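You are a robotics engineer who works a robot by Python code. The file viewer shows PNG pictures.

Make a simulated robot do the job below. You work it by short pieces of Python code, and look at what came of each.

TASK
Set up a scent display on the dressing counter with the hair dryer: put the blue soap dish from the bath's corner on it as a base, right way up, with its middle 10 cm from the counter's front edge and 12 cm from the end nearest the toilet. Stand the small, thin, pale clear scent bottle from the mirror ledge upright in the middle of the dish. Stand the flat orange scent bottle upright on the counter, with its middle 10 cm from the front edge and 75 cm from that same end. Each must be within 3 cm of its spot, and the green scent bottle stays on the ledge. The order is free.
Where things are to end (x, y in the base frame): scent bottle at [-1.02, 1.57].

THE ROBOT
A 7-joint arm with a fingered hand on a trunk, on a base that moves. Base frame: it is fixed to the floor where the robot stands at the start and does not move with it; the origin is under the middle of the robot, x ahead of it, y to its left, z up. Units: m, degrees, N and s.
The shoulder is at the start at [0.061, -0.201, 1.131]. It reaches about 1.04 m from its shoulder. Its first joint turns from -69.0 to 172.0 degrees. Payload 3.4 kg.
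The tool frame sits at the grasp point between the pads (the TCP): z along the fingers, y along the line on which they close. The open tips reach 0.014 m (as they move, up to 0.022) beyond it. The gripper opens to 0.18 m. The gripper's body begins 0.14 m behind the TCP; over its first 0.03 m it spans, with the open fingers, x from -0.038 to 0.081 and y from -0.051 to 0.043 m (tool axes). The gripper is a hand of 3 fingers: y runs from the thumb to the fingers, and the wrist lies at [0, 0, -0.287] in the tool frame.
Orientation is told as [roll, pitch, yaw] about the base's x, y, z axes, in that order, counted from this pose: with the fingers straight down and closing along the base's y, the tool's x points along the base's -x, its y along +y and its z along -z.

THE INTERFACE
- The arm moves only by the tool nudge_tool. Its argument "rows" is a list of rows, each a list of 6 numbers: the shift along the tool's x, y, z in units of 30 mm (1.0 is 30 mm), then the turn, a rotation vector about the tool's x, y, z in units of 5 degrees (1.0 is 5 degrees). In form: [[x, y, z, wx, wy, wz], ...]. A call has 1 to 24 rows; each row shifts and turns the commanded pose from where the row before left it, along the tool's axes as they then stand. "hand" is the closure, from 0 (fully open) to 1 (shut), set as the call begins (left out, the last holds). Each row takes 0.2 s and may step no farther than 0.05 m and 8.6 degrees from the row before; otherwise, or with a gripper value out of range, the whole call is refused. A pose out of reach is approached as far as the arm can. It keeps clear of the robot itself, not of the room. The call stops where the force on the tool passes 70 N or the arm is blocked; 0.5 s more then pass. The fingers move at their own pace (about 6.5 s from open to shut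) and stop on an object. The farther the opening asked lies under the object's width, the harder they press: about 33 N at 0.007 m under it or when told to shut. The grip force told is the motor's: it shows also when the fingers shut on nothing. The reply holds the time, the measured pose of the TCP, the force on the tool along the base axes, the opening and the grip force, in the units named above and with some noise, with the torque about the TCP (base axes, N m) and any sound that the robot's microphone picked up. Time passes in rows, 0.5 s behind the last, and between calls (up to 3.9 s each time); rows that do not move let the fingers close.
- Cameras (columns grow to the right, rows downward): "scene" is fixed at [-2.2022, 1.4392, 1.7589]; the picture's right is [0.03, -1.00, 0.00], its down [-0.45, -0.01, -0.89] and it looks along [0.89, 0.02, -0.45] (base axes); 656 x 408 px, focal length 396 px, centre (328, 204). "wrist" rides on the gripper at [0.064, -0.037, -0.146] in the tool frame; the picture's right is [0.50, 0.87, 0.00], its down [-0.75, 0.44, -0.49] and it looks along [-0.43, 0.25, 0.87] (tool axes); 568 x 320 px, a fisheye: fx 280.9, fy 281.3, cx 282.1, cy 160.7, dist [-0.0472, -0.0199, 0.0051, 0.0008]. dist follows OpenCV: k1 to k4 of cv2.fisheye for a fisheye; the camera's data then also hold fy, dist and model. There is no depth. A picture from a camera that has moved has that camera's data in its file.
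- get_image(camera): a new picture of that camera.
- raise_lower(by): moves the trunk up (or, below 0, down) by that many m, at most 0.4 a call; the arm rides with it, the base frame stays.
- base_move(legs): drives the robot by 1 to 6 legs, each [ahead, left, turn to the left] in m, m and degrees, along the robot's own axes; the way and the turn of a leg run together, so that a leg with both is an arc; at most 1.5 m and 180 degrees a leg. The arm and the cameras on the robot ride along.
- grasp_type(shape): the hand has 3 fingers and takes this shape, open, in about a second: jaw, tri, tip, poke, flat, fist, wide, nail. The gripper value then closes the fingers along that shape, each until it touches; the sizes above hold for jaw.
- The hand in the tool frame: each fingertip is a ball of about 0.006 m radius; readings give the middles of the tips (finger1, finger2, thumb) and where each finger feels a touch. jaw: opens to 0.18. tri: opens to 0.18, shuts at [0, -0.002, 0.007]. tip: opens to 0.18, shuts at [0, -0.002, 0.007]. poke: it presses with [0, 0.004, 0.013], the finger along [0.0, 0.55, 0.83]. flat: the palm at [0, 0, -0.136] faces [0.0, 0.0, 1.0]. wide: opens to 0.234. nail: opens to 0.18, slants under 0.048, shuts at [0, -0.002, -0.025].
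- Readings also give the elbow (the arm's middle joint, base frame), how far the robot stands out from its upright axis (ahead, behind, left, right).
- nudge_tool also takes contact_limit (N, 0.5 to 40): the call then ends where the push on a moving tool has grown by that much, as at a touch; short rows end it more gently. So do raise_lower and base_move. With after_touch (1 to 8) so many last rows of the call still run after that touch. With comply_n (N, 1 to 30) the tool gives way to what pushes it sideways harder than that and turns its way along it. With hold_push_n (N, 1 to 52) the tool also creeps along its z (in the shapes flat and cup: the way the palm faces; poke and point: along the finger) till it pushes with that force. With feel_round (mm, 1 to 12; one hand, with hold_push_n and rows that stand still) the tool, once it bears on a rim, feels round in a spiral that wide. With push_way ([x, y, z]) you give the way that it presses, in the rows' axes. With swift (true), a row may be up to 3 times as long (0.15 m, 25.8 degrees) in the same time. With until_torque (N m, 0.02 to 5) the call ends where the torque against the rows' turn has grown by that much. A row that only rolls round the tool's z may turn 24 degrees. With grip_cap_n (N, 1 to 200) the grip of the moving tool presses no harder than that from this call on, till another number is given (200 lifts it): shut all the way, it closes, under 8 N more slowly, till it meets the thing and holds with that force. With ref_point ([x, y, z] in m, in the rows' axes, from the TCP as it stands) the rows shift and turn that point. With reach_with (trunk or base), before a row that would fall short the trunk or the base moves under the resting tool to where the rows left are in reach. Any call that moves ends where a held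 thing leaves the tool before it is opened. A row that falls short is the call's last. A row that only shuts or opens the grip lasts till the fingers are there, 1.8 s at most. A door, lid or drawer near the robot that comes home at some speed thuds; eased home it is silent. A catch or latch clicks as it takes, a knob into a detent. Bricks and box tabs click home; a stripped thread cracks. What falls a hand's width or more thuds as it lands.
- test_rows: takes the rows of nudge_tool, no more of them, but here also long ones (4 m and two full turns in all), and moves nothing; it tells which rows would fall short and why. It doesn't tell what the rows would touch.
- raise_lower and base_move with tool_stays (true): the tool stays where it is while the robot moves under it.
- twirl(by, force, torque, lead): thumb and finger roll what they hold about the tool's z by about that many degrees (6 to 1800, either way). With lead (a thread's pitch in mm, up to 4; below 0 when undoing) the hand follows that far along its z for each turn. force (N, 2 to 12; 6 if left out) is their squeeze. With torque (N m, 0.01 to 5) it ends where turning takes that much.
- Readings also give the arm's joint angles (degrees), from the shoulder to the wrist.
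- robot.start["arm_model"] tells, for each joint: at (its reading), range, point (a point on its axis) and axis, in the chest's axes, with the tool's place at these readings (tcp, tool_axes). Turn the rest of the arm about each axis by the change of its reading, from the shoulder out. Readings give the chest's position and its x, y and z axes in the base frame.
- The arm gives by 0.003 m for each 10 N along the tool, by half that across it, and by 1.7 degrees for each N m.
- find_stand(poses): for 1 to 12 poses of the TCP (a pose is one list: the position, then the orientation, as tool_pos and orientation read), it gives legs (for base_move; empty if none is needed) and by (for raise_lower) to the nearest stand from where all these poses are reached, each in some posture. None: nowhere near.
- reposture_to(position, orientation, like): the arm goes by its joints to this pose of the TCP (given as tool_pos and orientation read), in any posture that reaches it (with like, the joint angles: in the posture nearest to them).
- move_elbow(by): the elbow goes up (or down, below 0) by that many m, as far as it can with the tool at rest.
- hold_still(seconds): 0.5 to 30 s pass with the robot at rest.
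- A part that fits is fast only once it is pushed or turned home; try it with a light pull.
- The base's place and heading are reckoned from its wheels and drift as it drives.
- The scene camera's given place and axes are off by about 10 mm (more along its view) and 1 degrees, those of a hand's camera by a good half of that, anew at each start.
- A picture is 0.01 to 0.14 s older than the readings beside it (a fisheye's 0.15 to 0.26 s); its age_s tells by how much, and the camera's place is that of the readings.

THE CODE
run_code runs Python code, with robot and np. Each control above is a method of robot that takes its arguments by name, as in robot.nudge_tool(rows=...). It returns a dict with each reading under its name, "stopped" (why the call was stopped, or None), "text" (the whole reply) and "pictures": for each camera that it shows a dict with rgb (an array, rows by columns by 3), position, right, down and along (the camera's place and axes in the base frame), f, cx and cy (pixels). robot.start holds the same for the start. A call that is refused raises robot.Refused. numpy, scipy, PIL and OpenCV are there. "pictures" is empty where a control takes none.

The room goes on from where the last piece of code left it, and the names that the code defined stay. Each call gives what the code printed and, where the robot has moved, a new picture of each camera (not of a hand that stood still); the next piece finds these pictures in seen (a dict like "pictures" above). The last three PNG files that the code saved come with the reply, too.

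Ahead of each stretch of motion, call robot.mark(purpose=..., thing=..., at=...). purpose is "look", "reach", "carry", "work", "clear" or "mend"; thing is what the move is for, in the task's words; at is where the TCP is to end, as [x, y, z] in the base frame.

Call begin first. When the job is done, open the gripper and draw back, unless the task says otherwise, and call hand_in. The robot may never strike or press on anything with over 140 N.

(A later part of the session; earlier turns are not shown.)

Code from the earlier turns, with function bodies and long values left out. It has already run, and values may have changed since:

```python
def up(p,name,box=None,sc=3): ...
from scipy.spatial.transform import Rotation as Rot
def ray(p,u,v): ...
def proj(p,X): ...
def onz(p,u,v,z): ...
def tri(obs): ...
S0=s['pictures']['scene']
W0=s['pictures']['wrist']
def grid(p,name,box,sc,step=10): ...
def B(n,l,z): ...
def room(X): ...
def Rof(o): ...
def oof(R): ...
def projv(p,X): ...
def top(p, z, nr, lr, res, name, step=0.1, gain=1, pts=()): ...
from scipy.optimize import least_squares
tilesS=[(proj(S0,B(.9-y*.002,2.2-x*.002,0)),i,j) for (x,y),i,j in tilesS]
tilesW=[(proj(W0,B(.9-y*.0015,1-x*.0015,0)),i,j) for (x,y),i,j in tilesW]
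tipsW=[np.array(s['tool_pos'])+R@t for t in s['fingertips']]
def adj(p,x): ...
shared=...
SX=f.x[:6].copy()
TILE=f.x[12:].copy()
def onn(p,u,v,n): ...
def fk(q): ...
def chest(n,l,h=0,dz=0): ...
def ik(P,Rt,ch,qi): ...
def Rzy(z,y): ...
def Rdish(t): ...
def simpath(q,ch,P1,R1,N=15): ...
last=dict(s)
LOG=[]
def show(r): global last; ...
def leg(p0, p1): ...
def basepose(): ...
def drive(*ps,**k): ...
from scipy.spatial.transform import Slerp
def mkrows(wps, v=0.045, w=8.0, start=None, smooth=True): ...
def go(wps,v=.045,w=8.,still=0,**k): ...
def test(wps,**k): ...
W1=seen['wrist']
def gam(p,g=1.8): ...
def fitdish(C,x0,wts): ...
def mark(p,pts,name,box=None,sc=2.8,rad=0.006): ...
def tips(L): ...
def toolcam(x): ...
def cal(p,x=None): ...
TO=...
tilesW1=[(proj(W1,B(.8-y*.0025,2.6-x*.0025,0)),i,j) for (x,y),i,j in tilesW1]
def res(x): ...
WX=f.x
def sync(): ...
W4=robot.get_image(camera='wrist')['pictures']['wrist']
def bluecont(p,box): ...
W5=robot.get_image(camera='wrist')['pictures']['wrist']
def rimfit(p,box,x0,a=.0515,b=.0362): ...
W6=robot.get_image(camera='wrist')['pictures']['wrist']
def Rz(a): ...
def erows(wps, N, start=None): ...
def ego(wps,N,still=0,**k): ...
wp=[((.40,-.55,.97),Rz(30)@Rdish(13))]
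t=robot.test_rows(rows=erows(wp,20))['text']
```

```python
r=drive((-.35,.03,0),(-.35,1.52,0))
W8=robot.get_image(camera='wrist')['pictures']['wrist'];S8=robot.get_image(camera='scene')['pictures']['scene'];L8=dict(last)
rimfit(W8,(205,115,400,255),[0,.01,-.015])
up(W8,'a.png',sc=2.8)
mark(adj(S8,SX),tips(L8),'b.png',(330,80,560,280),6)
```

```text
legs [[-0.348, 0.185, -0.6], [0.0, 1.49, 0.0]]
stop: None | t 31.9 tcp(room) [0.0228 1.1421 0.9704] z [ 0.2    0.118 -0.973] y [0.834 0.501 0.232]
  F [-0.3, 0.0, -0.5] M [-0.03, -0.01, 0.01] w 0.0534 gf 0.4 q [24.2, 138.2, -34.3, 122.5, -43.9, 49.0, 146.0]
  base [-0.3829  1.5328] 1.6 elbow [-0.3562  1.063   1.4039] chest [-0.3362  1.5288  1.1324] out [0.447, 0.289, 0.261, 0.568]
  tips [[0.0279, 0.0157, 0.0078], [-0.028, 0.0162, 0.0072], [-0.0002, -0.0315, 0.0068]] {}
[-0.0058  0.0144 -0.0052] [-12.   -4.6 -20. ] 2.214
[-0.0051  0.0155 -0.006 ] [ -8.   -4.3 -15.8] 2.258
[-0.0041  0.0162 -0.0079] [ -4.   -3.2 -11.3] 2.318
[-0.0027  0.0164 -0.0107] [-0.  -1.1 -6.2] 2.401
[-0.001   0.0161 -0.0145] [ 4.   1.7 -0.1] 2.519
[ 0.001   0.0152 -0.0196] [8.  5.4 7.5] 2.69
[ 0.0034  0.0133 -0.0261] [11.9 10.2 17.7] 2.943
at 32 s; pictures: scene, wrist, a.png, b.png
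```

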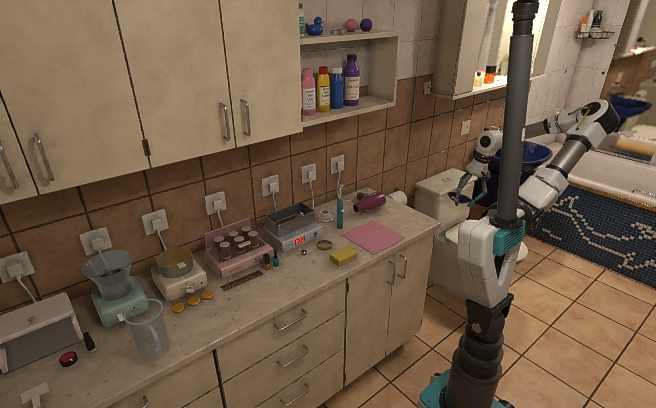

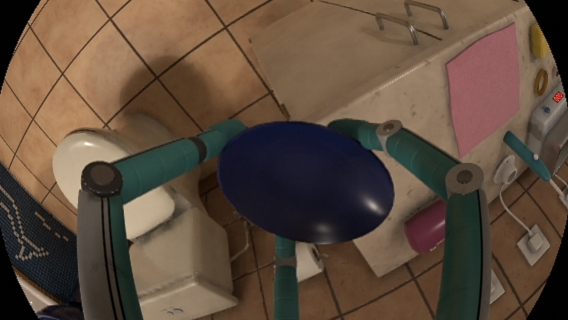

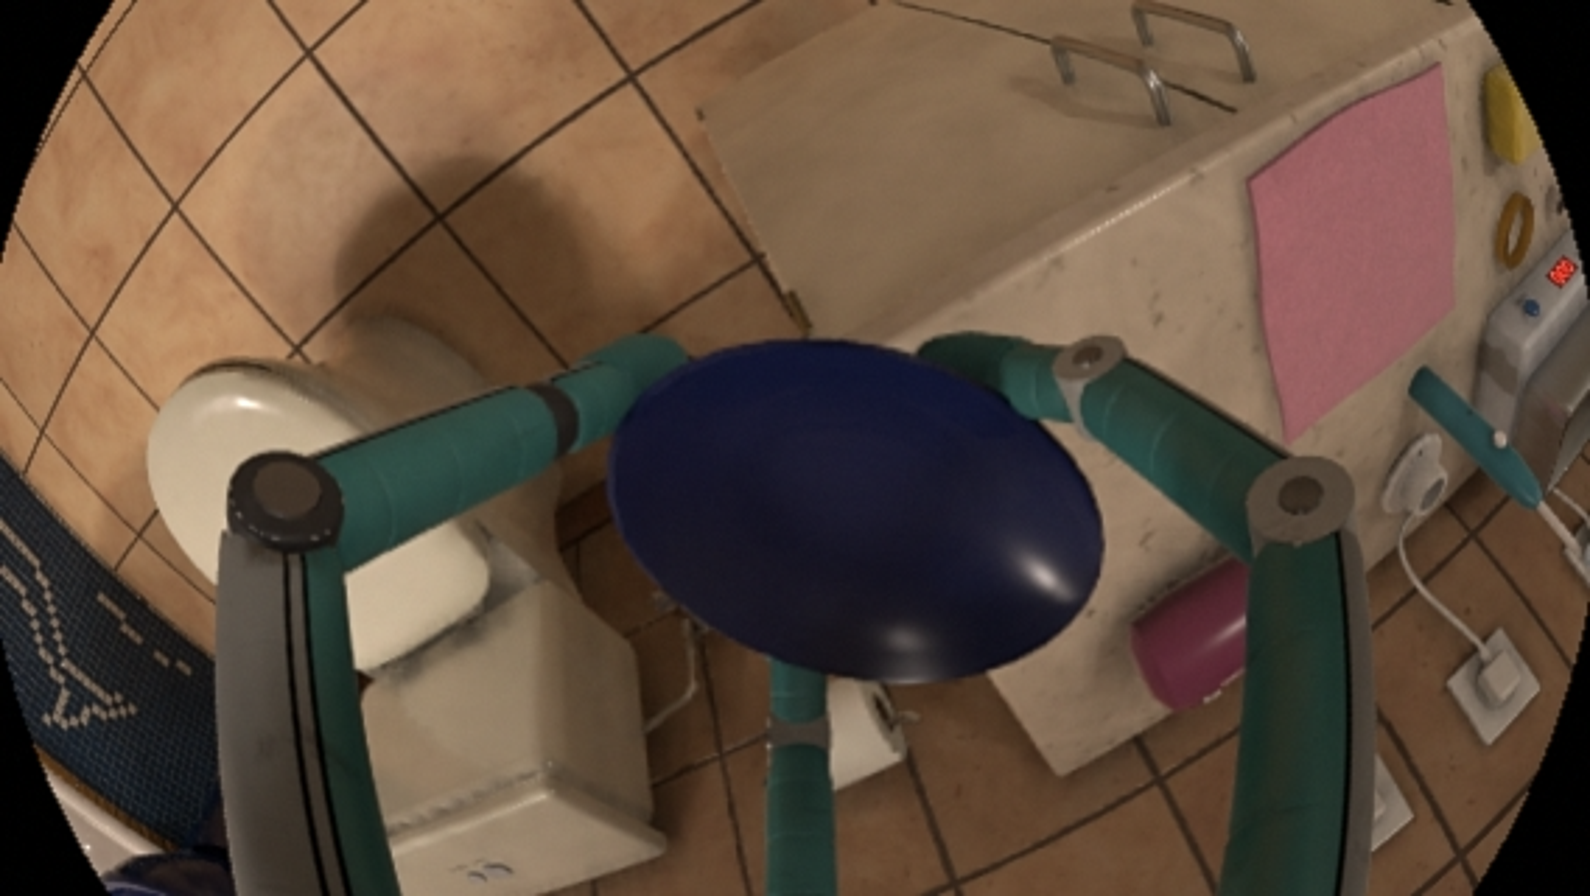

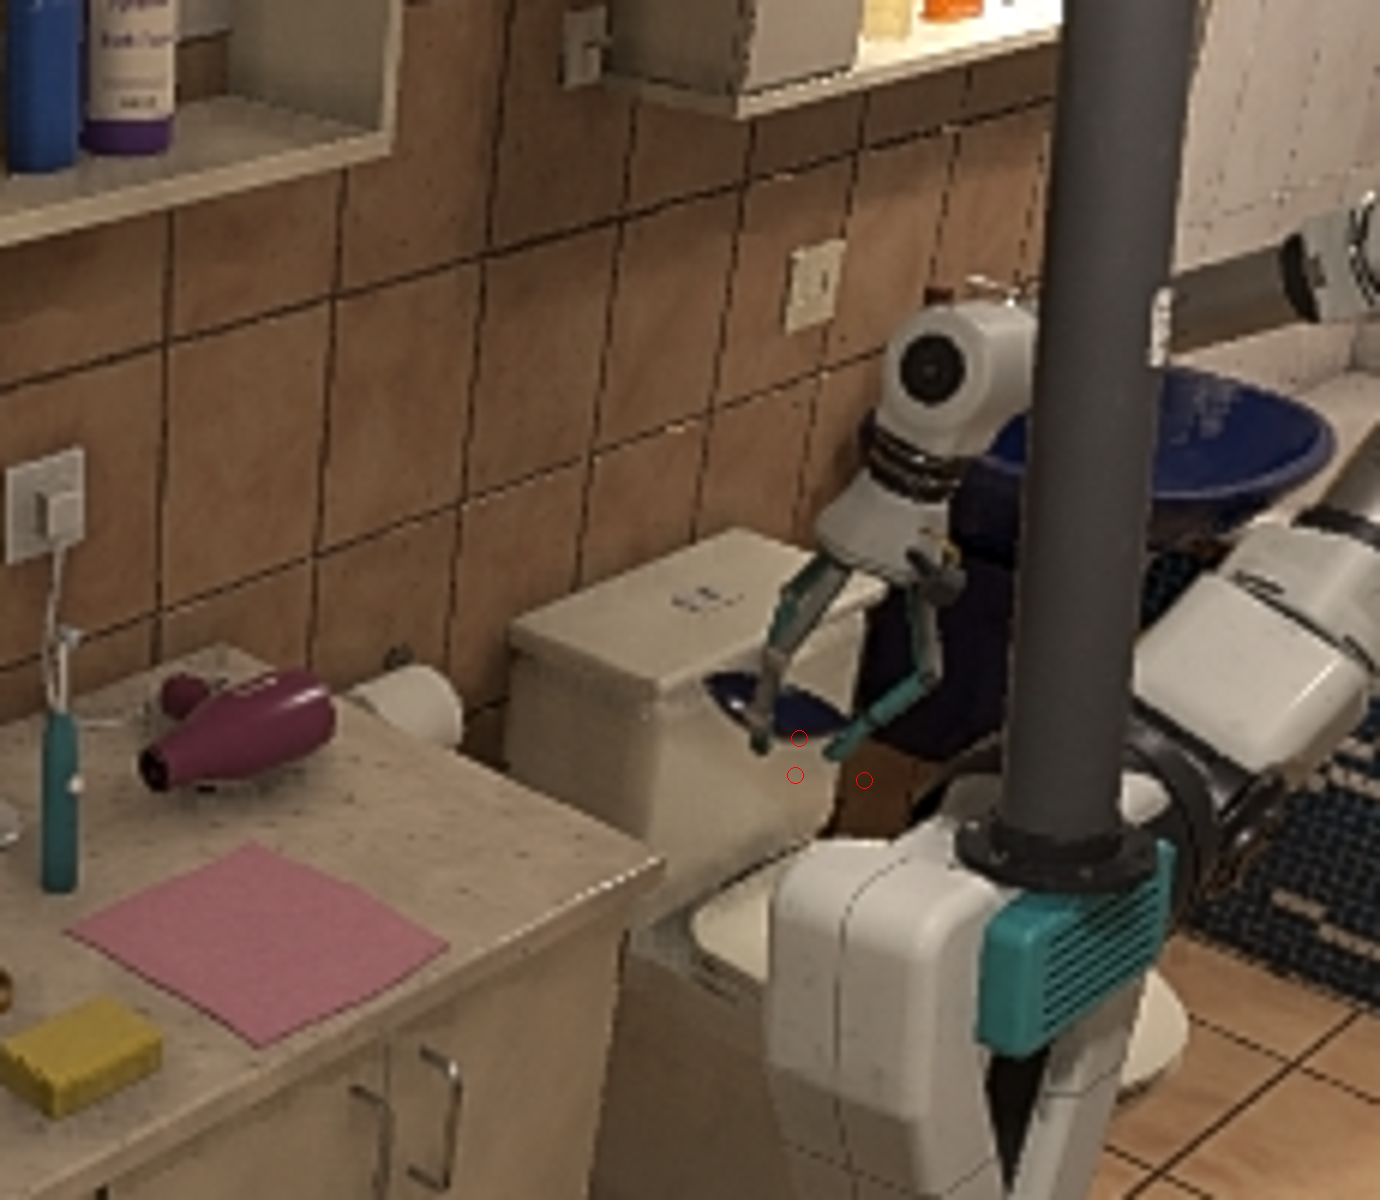

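```python
def drift(p,d,L):
    # true = rotation d[2] about the base + shift d[:2] (room axes)
    b=np.r_[L['robot x, y, heading'][:2],0];Q=Rz(np.degrees(d[2]));t=B(d[0],d[1],0)
    if not isinstance(p,dict): return b+t+Q@(p-b)
    q=dict(p)
    for k in('right','down','along'): q[k]=Q@p[k]
    q['position']=b+t+Q@(p['position']-b);return q
def undrift(X,d,L):
    b=np.r_[L['robot x, y, heading'][:2],0];return b+Rz(-np.degrees(d[2]))@(X-b-B(d[0],d[1],0))
def tileidx(p,pts):
    o=[]
    for uv in pts:
        X=room(onz(cal(p),*uv,0));i,j=(X[0]-TILE[0])/TILE[2],(X[1]-TILE[1])/TILE[2];print(round(i,2),round(j,2),end=' | ');o.append((uv,round(i),round(j)))
    print();return o
w28=lambda *a:np.array(a)/2.8-.5
tilesW8=tileidx(W8,[w28(*a) for a in [(632,76),(441,218),(308,52),(175,208),(297,347),(93,331),(82,67)]])
s6=lambda *a:np.array(a)/6-.5+[330,80]
cl=[(s6(449,944),w28(1250,180)),(s6(260,1048),w28(1440,63)),(s6(66,931),w28(1453,310)),(s6(252,842),w28(1287,443)),(s6(222,643),w28(1060,775))]
L1=LOG[0]
def res(x):
    Sx=adj(S0,x[:6]);wx=x[6:12];n0,l0,a,th=x[12:16];d1=x[16:19];d8=x[19:22];zc=x[22]
    P0=cal(W0,wx);P1=drift(cal(W1,wx),d1,L1);P8=drift(cal(W8,wx),d8,L8)
    Q=Rot.from_euler('z',th).as_matrix();r=[]
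    for P,T,sg in((Sx,tilesS,.4),(P0,tilesW,.7),(P1,tilesW1,.7),(P8,tilesW8,.7)):
        for uv,i,j in T: r+=list((proj(P,Q@[n0+a*i,l0+a*j,0])-uv)/sg)
    r+=list((proj(Sx,tipsW[0])-[614.2,81.5])/1.)+list((proj(Sx,tipsW[2])-[629.5,79.3])/1.)
    t8=tips(L8);r+=list((proj(Sx,drift(t8[0],d8,L8))-s6(760,744))/1.)+list((proj(Sx,drift(t8[2],d8,L8))-s6(834,752))/1.)
    for a_,b_ in shared: r.append(tri([(Sx,*a_),(P0,*b_)])[1][0]/.004)
    r.append(tri([(Sx,*s6(700,600)),(P8,*w28(485,870))])[1][0]/.004)
    for a_,b_ in cl: r+=list((proj(Sx,onz(P8,*b_,zc))-a_)/.7)
    c=toolcam(wx)
    for t,uv in TO: r+=list((proj(c,np.array(t))-uv)/1.2)
    r+=list(x[:3]/.017)+list(x[3:6]/.012)+list(wx[:3]/.008)+list(wx[3:6]/[.006,.006,.01])+list(d1/[.006,.006,.015])+list(d8/[.05,.05,.04])
    return r
f=least_squares(res,np.r_[SX,WX,TILE,np.zeros(6),.82]);x=f.x
print('S',np.degrees(x[:3]),x[3:6],'W',np.degrees(x[6:9]),x[9:12],'tile',x[12:15],np.degrees(x[15]),'d1',x[16:18],np.degrees(x[18]),'d8',x[19:21],np.degrees(x[21]),'zc',x[22],f.cost,len(f.fun))
print(f.fun.round(1))
SX2=x[:6].copy();WX2=x[6:12].copy();D8=x[19:22].copy();ZC=x[22];TILE2=x[12:16].copy()
top(cal(W8,WX2),ZC,(.05,.7),(1.0,1.7),.0006,'a.png',.05)
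top(adj(S0,SX2),ZC,(.05,.7),(1.0,2.0),.0007,'b.png',.05,pts=[room([-1.02,1.57,0])[:2]])
```

```text
-0.13 3.06 | -0.1 2.06 | -1.11 2.03 | -1.08 1.02 | -0.09 1.07 | -1.06 0.04 | -2.13 1.01 | 
S [-0.0634  1.1287 -0.3862] [ 0.0084 -0.0099 -0.0102] W [-0.5581  0.2897 -0.025 ] [-0.0024 -0.0103  0.01  ] tile [0.1133 0.0304 0.3428] 40.61980422606525 d1 [-0.0011 -0.0013] -1.2959735518038569 d8 [ 0.045  -0.0185] -1.1401033180913014 zc 0.8217303890610477 21.51862112837176 118
[-0.2 -0.  -0.3 -0.  -0.4  0.   0.5  0.2  0.6 -0.  -0.2  0.4 -0.6 -0.1 -0.2  0.   0.3 -0.1 -0.8  0.3  0.1  0.2  0.4 -0.6  0.2 -0.8  0.1 -0.2  0.1
 -0.1  0.1 -0.1  0.3 -0.1  0.2  0.1 -0.8 -0.4  0.   0.2  0.2  0.3  0.2  0.1  0.3  0.1 -0.1  0.2  0.4  0.1  0.  -0.4  0.   0.2 -1.  -0.4  0.2 -0.4
  0.  -1.9 -0.5  0.3 -0.6 -0.1  0.9  2.3 -0.4  0.2 -0.3  0.   0.8  0.1 -0.1 -0.3  0.9  0.9  0.3  0.3  0.   0.5  0.6  0.2 -1.2 -0.5 -0.1  0.2  1.5
  0.2 -0.  -0.4  0.1  1.2  0.9  0.1 -0.7 -0.7 -1.2 -0.2  0.6 -0.4 -0.1  1.2 -0.4  0.7 -0.8 -0.8 -1.2  0.6 -0.1 -0.4 -1.7  1.  -0.2 -0.2 -1.5  0.9
 -0.4 -0.5]
at 32 s; pictures: a.png, b.png
```

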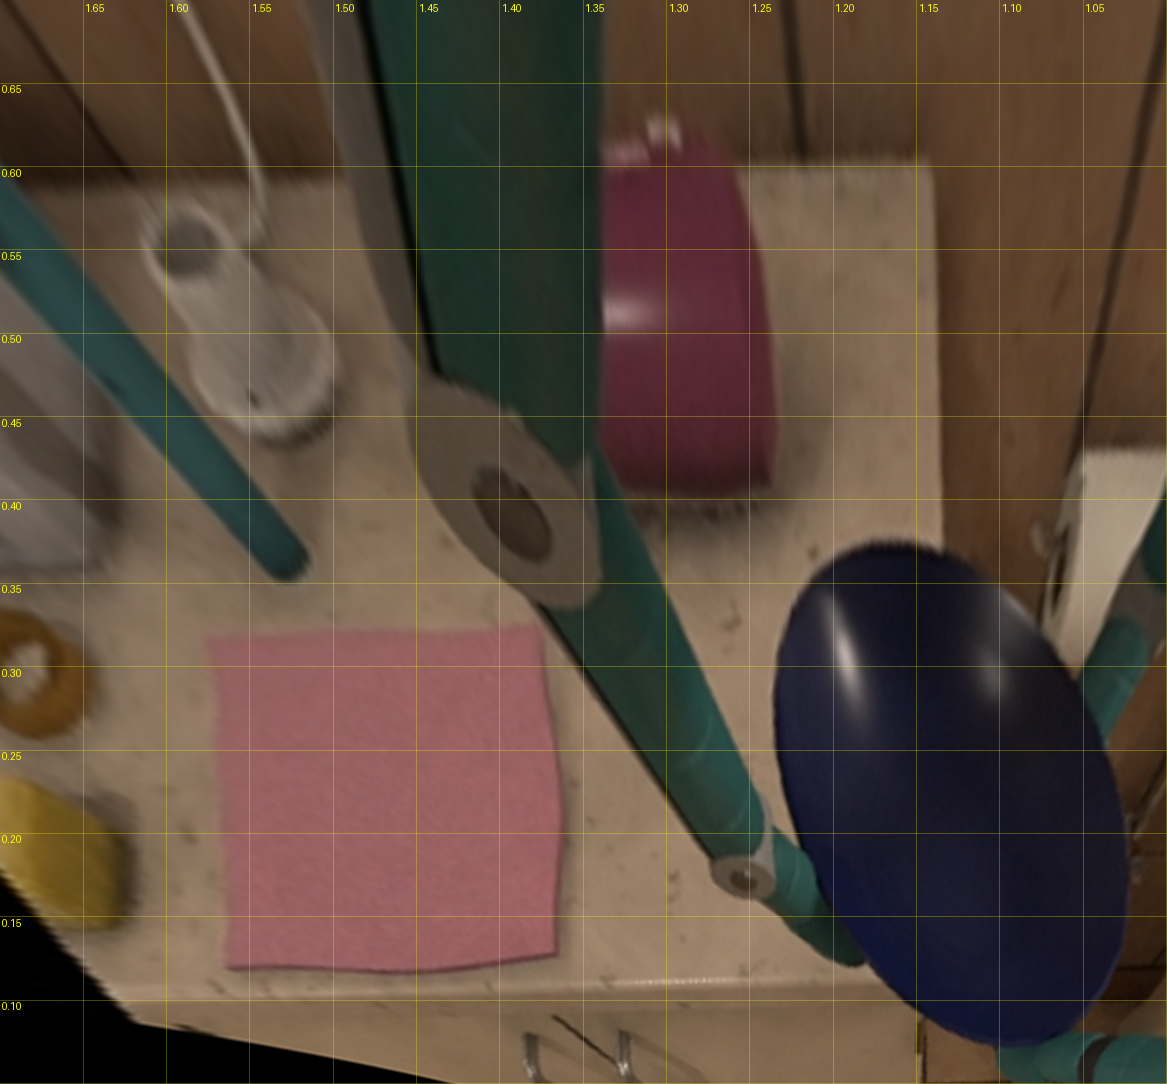

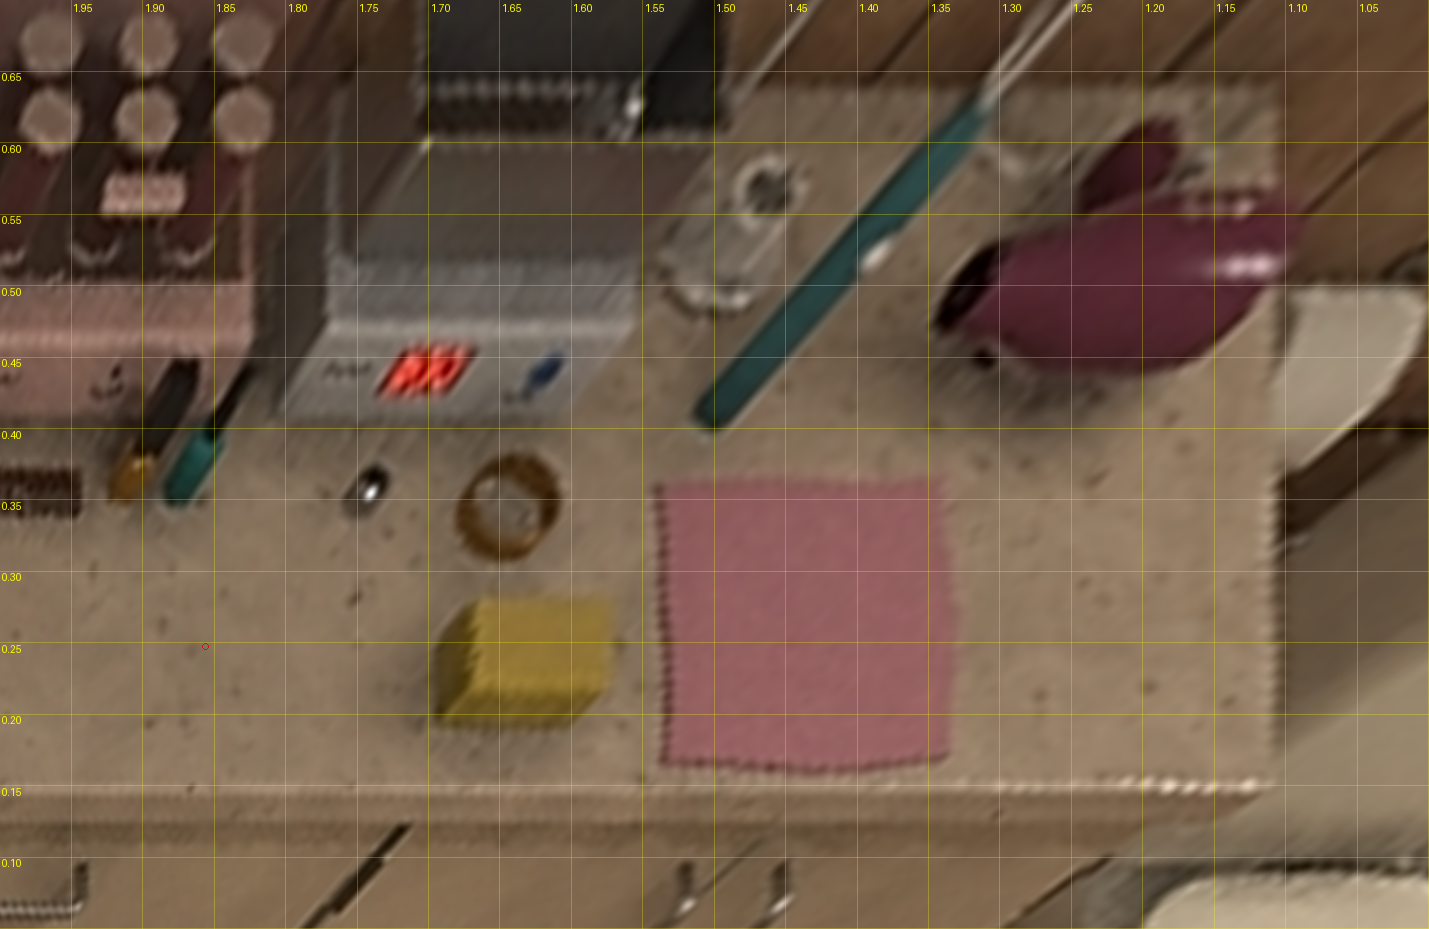

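```python
WX=WX2;SX=SX2;TILE=TILE2
spot=room(undrift(B(.246,1.227,ZC),D8,L8));print(spot)
Rp=Rz(30)@Rdish(4)
off=room(Rp@np.array([0,.015,0]));tp=np.array([spot[0]-off[0],spot[1]-off[1],.84]);print(tp)
robot.mark(purpose='carry',thing='blue soap dish',at=list(B(*tp)))
wp=[(tp+[-.04,-.025,.06],Rz(30)@Rdish(11)),(tp+[0,0,.028],Rz(30)@Rdish(7))]
t=robot.test_rows(rows=erows(wp,13))['text'];print(t)
if t.startswith('every'):
    r=ego(wp,13)
    W9=robot.get_image(camera='wrist')['pictures']['wrist'];L9=dict(last)
    top(cal(W9),ZC,(.05,.7),(1.0,1.7),.0006,'a.png',.05,pts=[spot[:2]])
    up(W9,'b.png',sc=2.8)
```

```text
[0.2066 1.2572 0.8217]
[0.1937 1.2497 0.84  ]
every row is in reach
fingertips at the last pose, as now bent (base frame): [[-0.687, 1.1, 0.863], [-0.634, 1.081, 0.863], [-0.676, 1.046, 0.857]]
stop: None | t 34.9 tcp(room) [0.1924 1.2492 0.8675] z [ 0.106  0.063 -0.992] y [0.86  0.494 0.124]
  F [0.4, 0.5, 0.1] M [-0.01, -0.01, 0.0] w 0.0534 gf 1.2 q [-26.7, 144.7, 4.2, 102.3, -41.3, 41.6, 164.1]
  base [-0.3829  1.5325] 1.6 elbow [-0.0998  1.1221  1.3734] chest [-0.3348  1.5277  1.1321] out [0.627, 0.289, 0.261, 0.505]
  tips [[0.0279, 0.0157, 0.0078], [-0.028, 0.0162, 0.0072], [-0.0002, -0.0315, 0.0068]] {"joints allow a turn about the tool's z of": [10.0, -350.0]}
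at 35 s; pictures: scene, wrist, a.png, b.png
```

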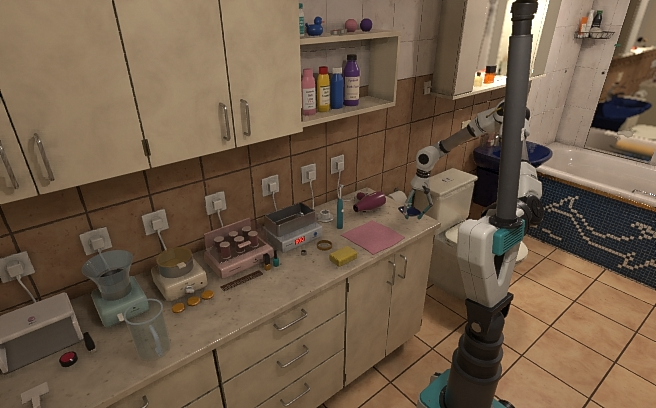

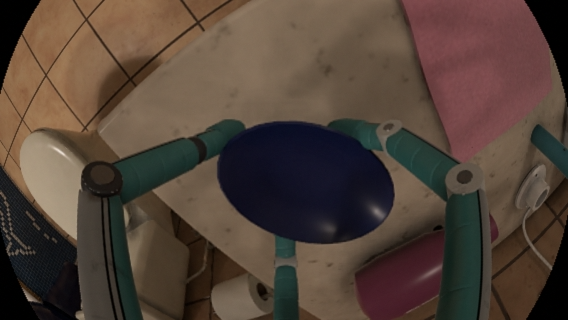

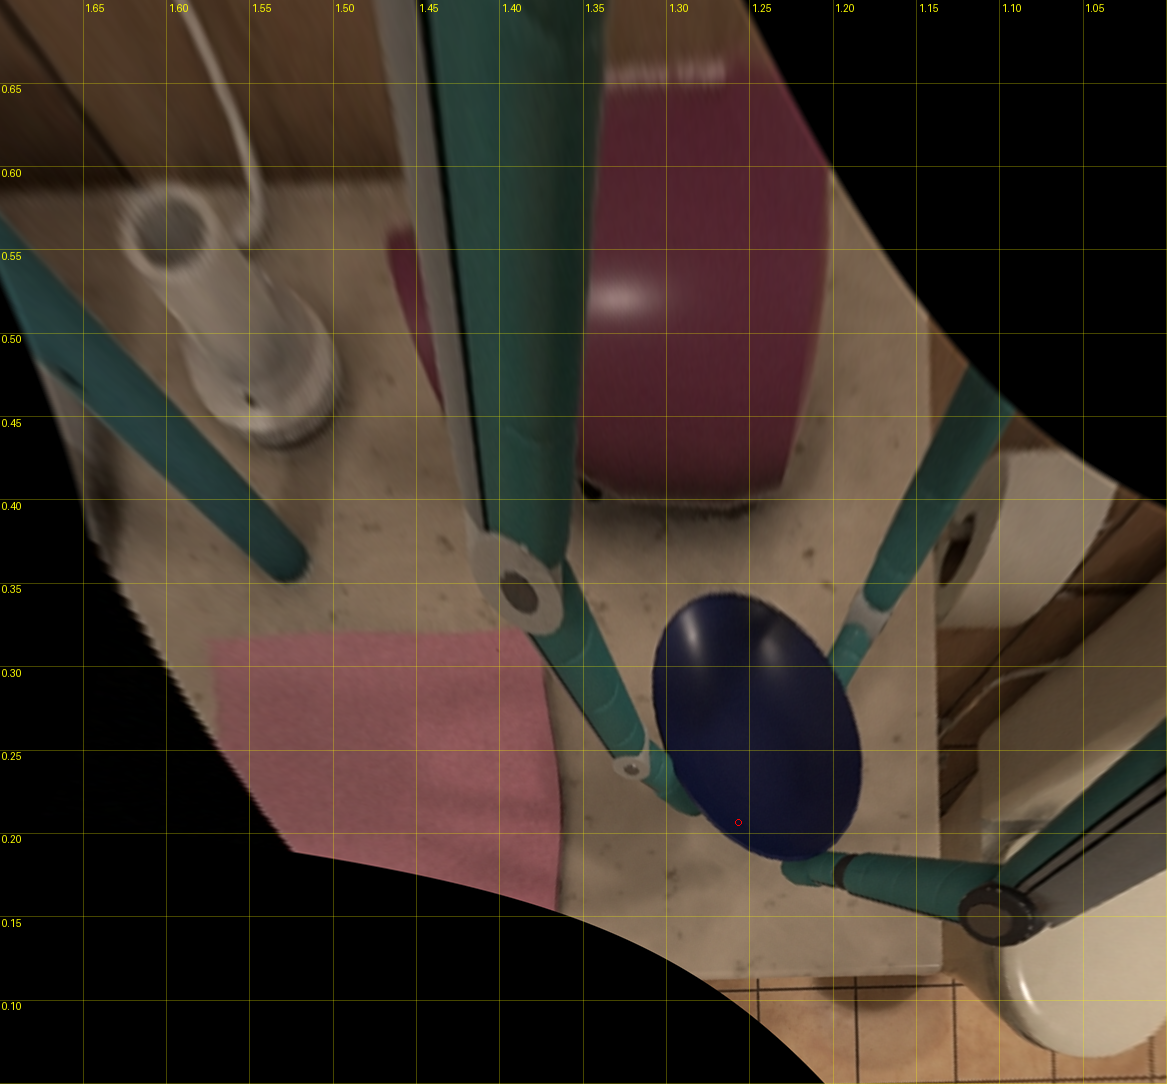

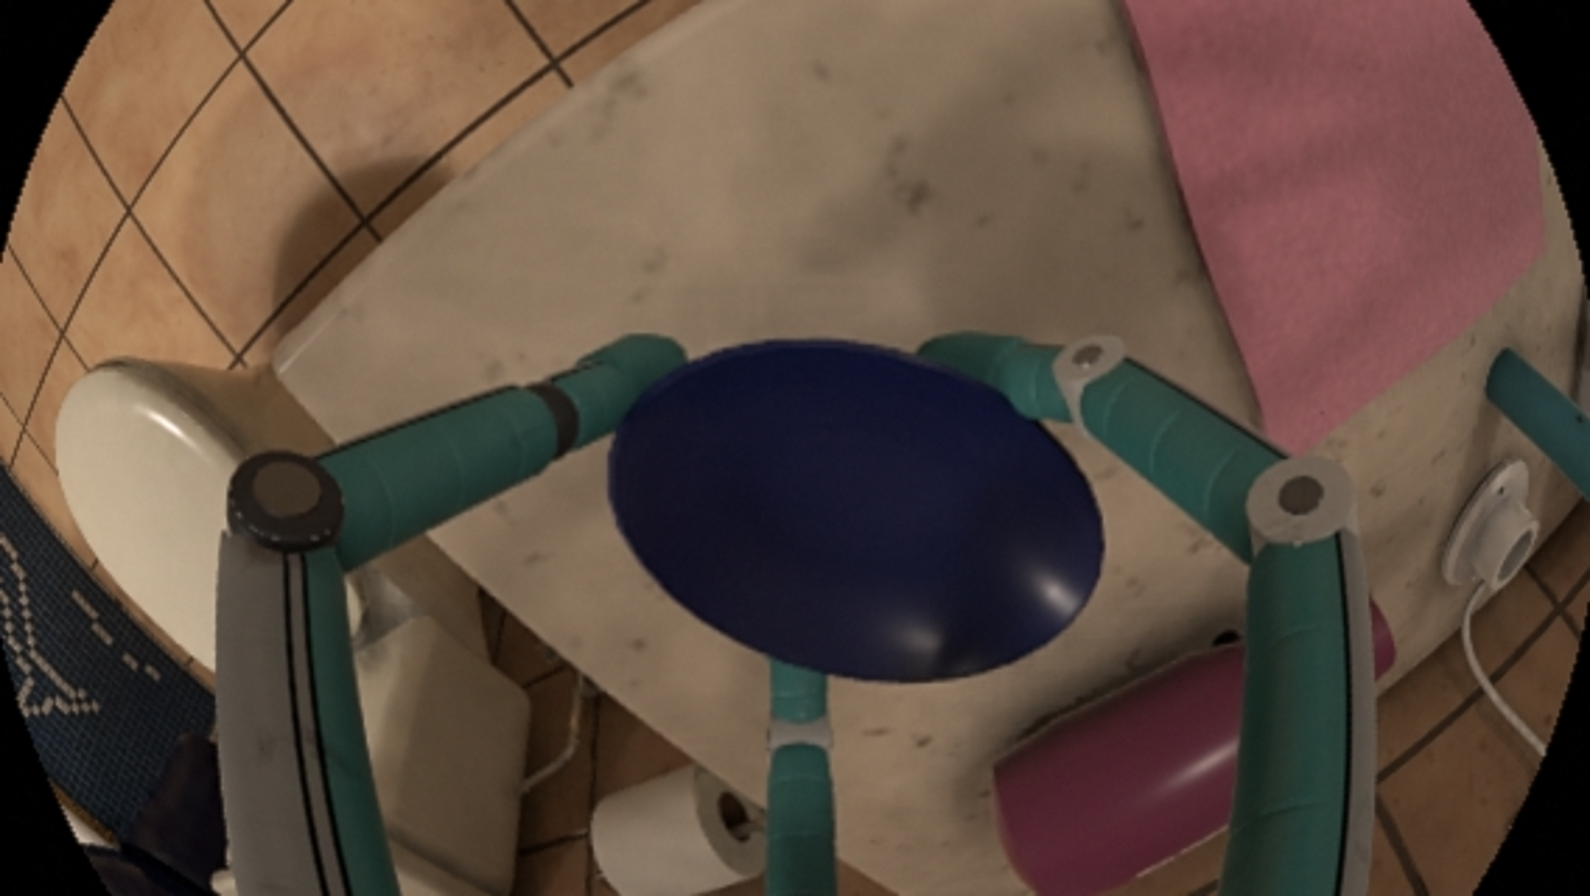

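```python
spot=np.array([.212,1.256,ZC]);tp=np.array([spot[0]-off[0],spot[1]-off[1],.8365])
r=go([(tp+[0,0,.016],Rz(30)@Rdish(3)),(tp,None)],v=.005,w=2,contact_limit=2.5)
print(r['text'])
W10=robot.get_image(camera='wrist')['pictures']['wrist'];S10=robot.get_image(camera='scene')['pictures']['scene']
up(gam(W10,1.4),'a.png',sc=2.8);up(S10,'b.png',(370,170,460,250),12)
```

```text
8 rows
stop: None | t 37.1 tcp(room) [0.1995 1.2477 0.8376] z [ 0.042  0.022 -0.999] y [0.866 0.498 0.047]
  F [0.4, 0.1, -0.9] M [-0.02, 0.01, 0.0] w 0.0534 gf 0.4 q [-34.4, 143.5, 10.8, 97.1, -46.9, 46.9, 168.5]
  base [-0.3829  1.5325] 1.6 elbow [-0.074   1.1134  1.3412] chest [-0.3346  1.5278  1.132 ] out [0.638, 0.289, 0.261, 0.511]
  tips [[0.0279, 0.0157, 0.0078], [-0.028, 0.0162, 0.0072], [-0.0002, -0.0315, 0.0068]] {"joints allow a turn about the tool's z of": [10.0, -350.0]}
time_s: 37.1
tool_pos: [-0.6605, 1.0772, 0.8376]
orientation: [2.7, -0.1, -19.5]
ft_force: [0.4, 0.1, -0.9]
moment: [-0.02, 0.01, 0.0]
gripper_width: 0.0534
grasp_force: 0.4
shape: jaw
fingertips: [[0.0279, 0.0157, 0.0078], [-0.028, 0.0162, 0.0072], [-0.0002, -0.0315, 0.0068]]
joint angles: [-34.4, 143.5, 10.8, 97.1, -46.9, 46.9, 168.5]
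elbow: [-0.7808, 0.7972, 1.3412]
joints allow a turn about the tool's z of: [10.0, -350.0]
trunk travel left (down, up): [-0.239, 0.303]
robot x, y, heading: [-1.288, 0.9144, 42.2]
stands out: [0.638, 0.289, 0.261, 0.511]
chest position: [-1.2483, 0.9423, 1.132]
chest axes: [[0.7325, 0.666, -0.1407], [-0.6722, 0.7403, 0.0047], [0.1073, 0.0911, 0.99]]
at 37 s; pictures: scene, wrist, a.png, b.png
```

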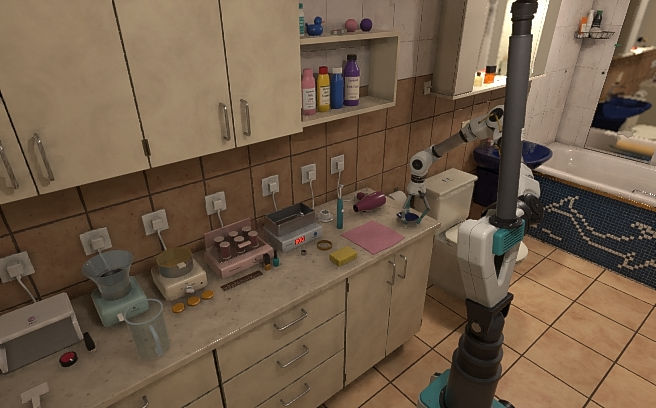

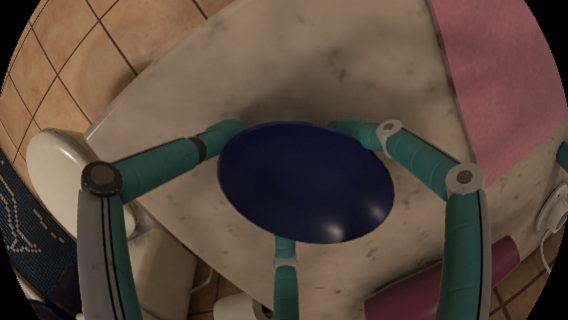

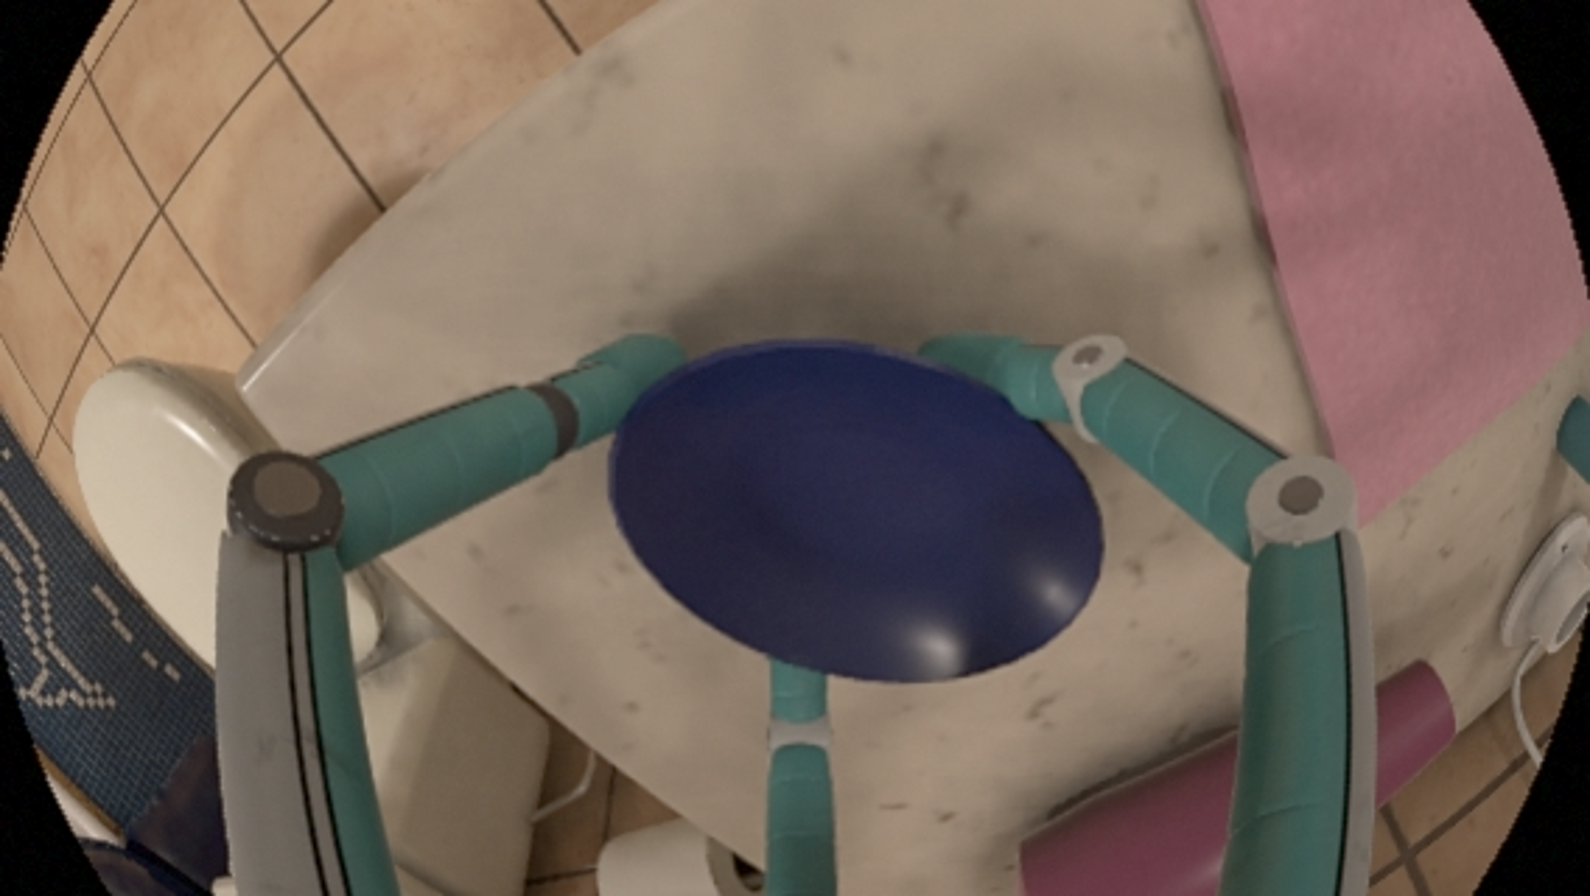

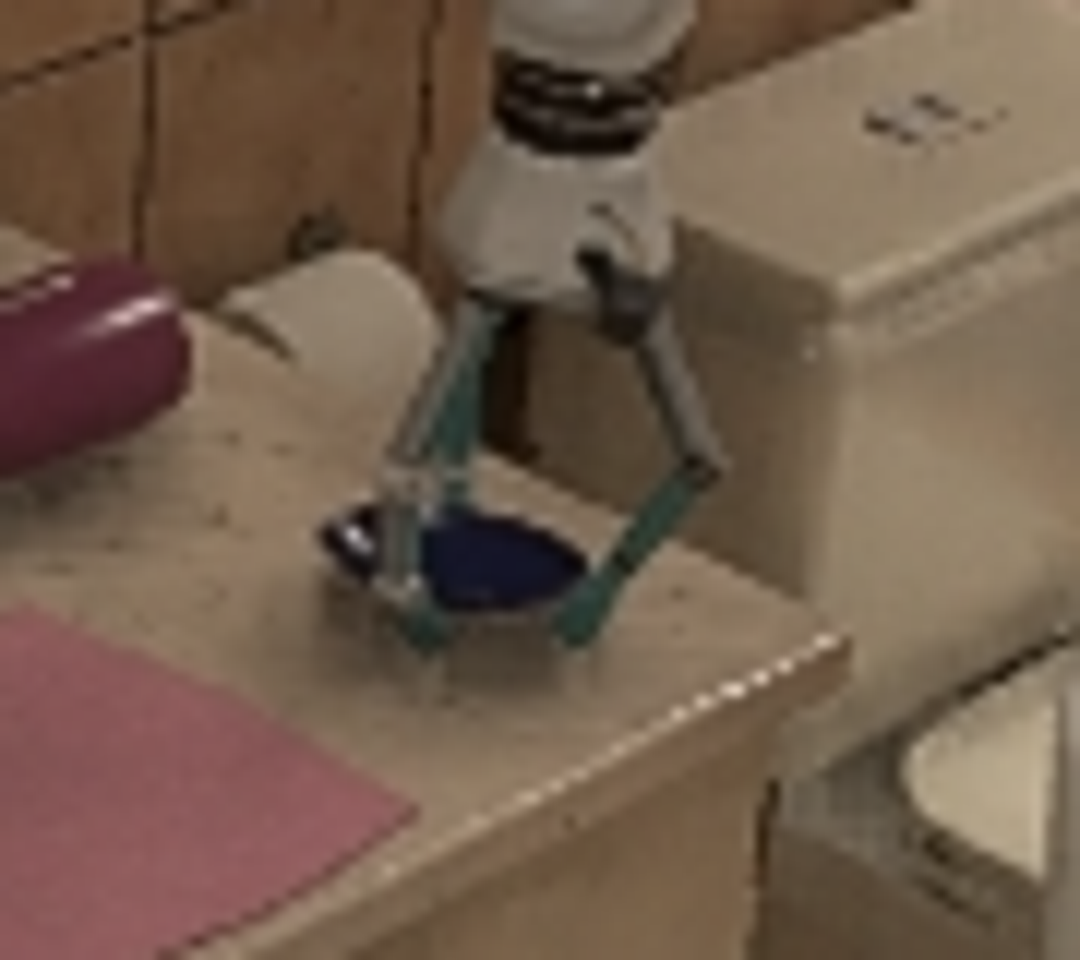

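```python
robot.mark(purpose='clear',thing='blue soap dish',at=list(B(.19,1.245,.92)))
r=show(robot.nudge_tool(rows=[[0]*6]*2,hand=.36));print(r['text'])
W11=robot.get_image(camera='wrist')['pictures']['wrist'];S11=robot.get_image(camera='scene')['pictures']['scene'];L11=dict(last)
up(gam(W11,1.4),'a.png',sc=2.8);up(S11,'b.png',(370,170,460,250),12)
grid(S11,'c.png',(455,45,535,105),16)
```

```text
stop: None | t 38.4 tcp(room) [0.1998 1.2474 0.8373] z [ 0.042  0.022 -0.999] y [0.866 0.498 0.047]
  F [-0.4, 0.3, -0.3] M [0.03, 0.01, 0.01] w 0.1147 gf 0.1 q [-34.5, 143.5, 10.8, 97.0, -46.9, 46.9, 168.5]
  base [-0.3829  1.5325] 1.6 elbow [-0.074   1.1134  1.3412] chest [-0.3346  1.5278  1.132 ] out [0.647, 0.289, 0.261, 0.511]
  tips [[0.0547, 0.0314, 0.0068], [-0.0551, 0.032, 0.0071], [0.0, -0.0639, 0.0072]] {'mean force': [-0.01, -0.07, 0.16], "joints allow a turn about the tool's z of": [10.0, -350.0]}
time_s: 38.4
tool_pos: [-0.6601, 1.0771, 0.8373]
orientation: [2.7, -0.1, -19.5]
ft_force: [-0.4, 0.3, -0.3]
mean force: [-0.01, -0.07, 0.16]
moment: [0.03, 0.01, 0.01]
gripper_width: 0.1147
grasp_force: 0.1
shape: jaw
fingertips: [[0.0547, 0.0314, 0.0068], [-0.0551, 0.032, 0.0071], [0.0, -0.0639, 0.0072]]
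joint angles: [-34.5, 143.5, 10.8, 97.0, -46.9, 46.9, 168.5]
elbow: [-0.7808, 0.7972, 1.3412]
joints allow a turn about the tool's z of: [10.0, -350.0]
trunk travel left (down, up): [-0.239, 0.303]
robot x, y, heading: [-1.288, 0.9144, 42.2]
stands out: [0.647, 0.289, 0.261, 0.511]
chest position: [-1.2483, 0.9423, 1.132]
chest axes: [[0.7325, 0.666, -0.1407], [-0.6722, 0.7403, 0.0047], [0.1073, 0.0911, 0.99]]
at 38 s; pictures: scene, wrist, a.png, b.png, c.png
```

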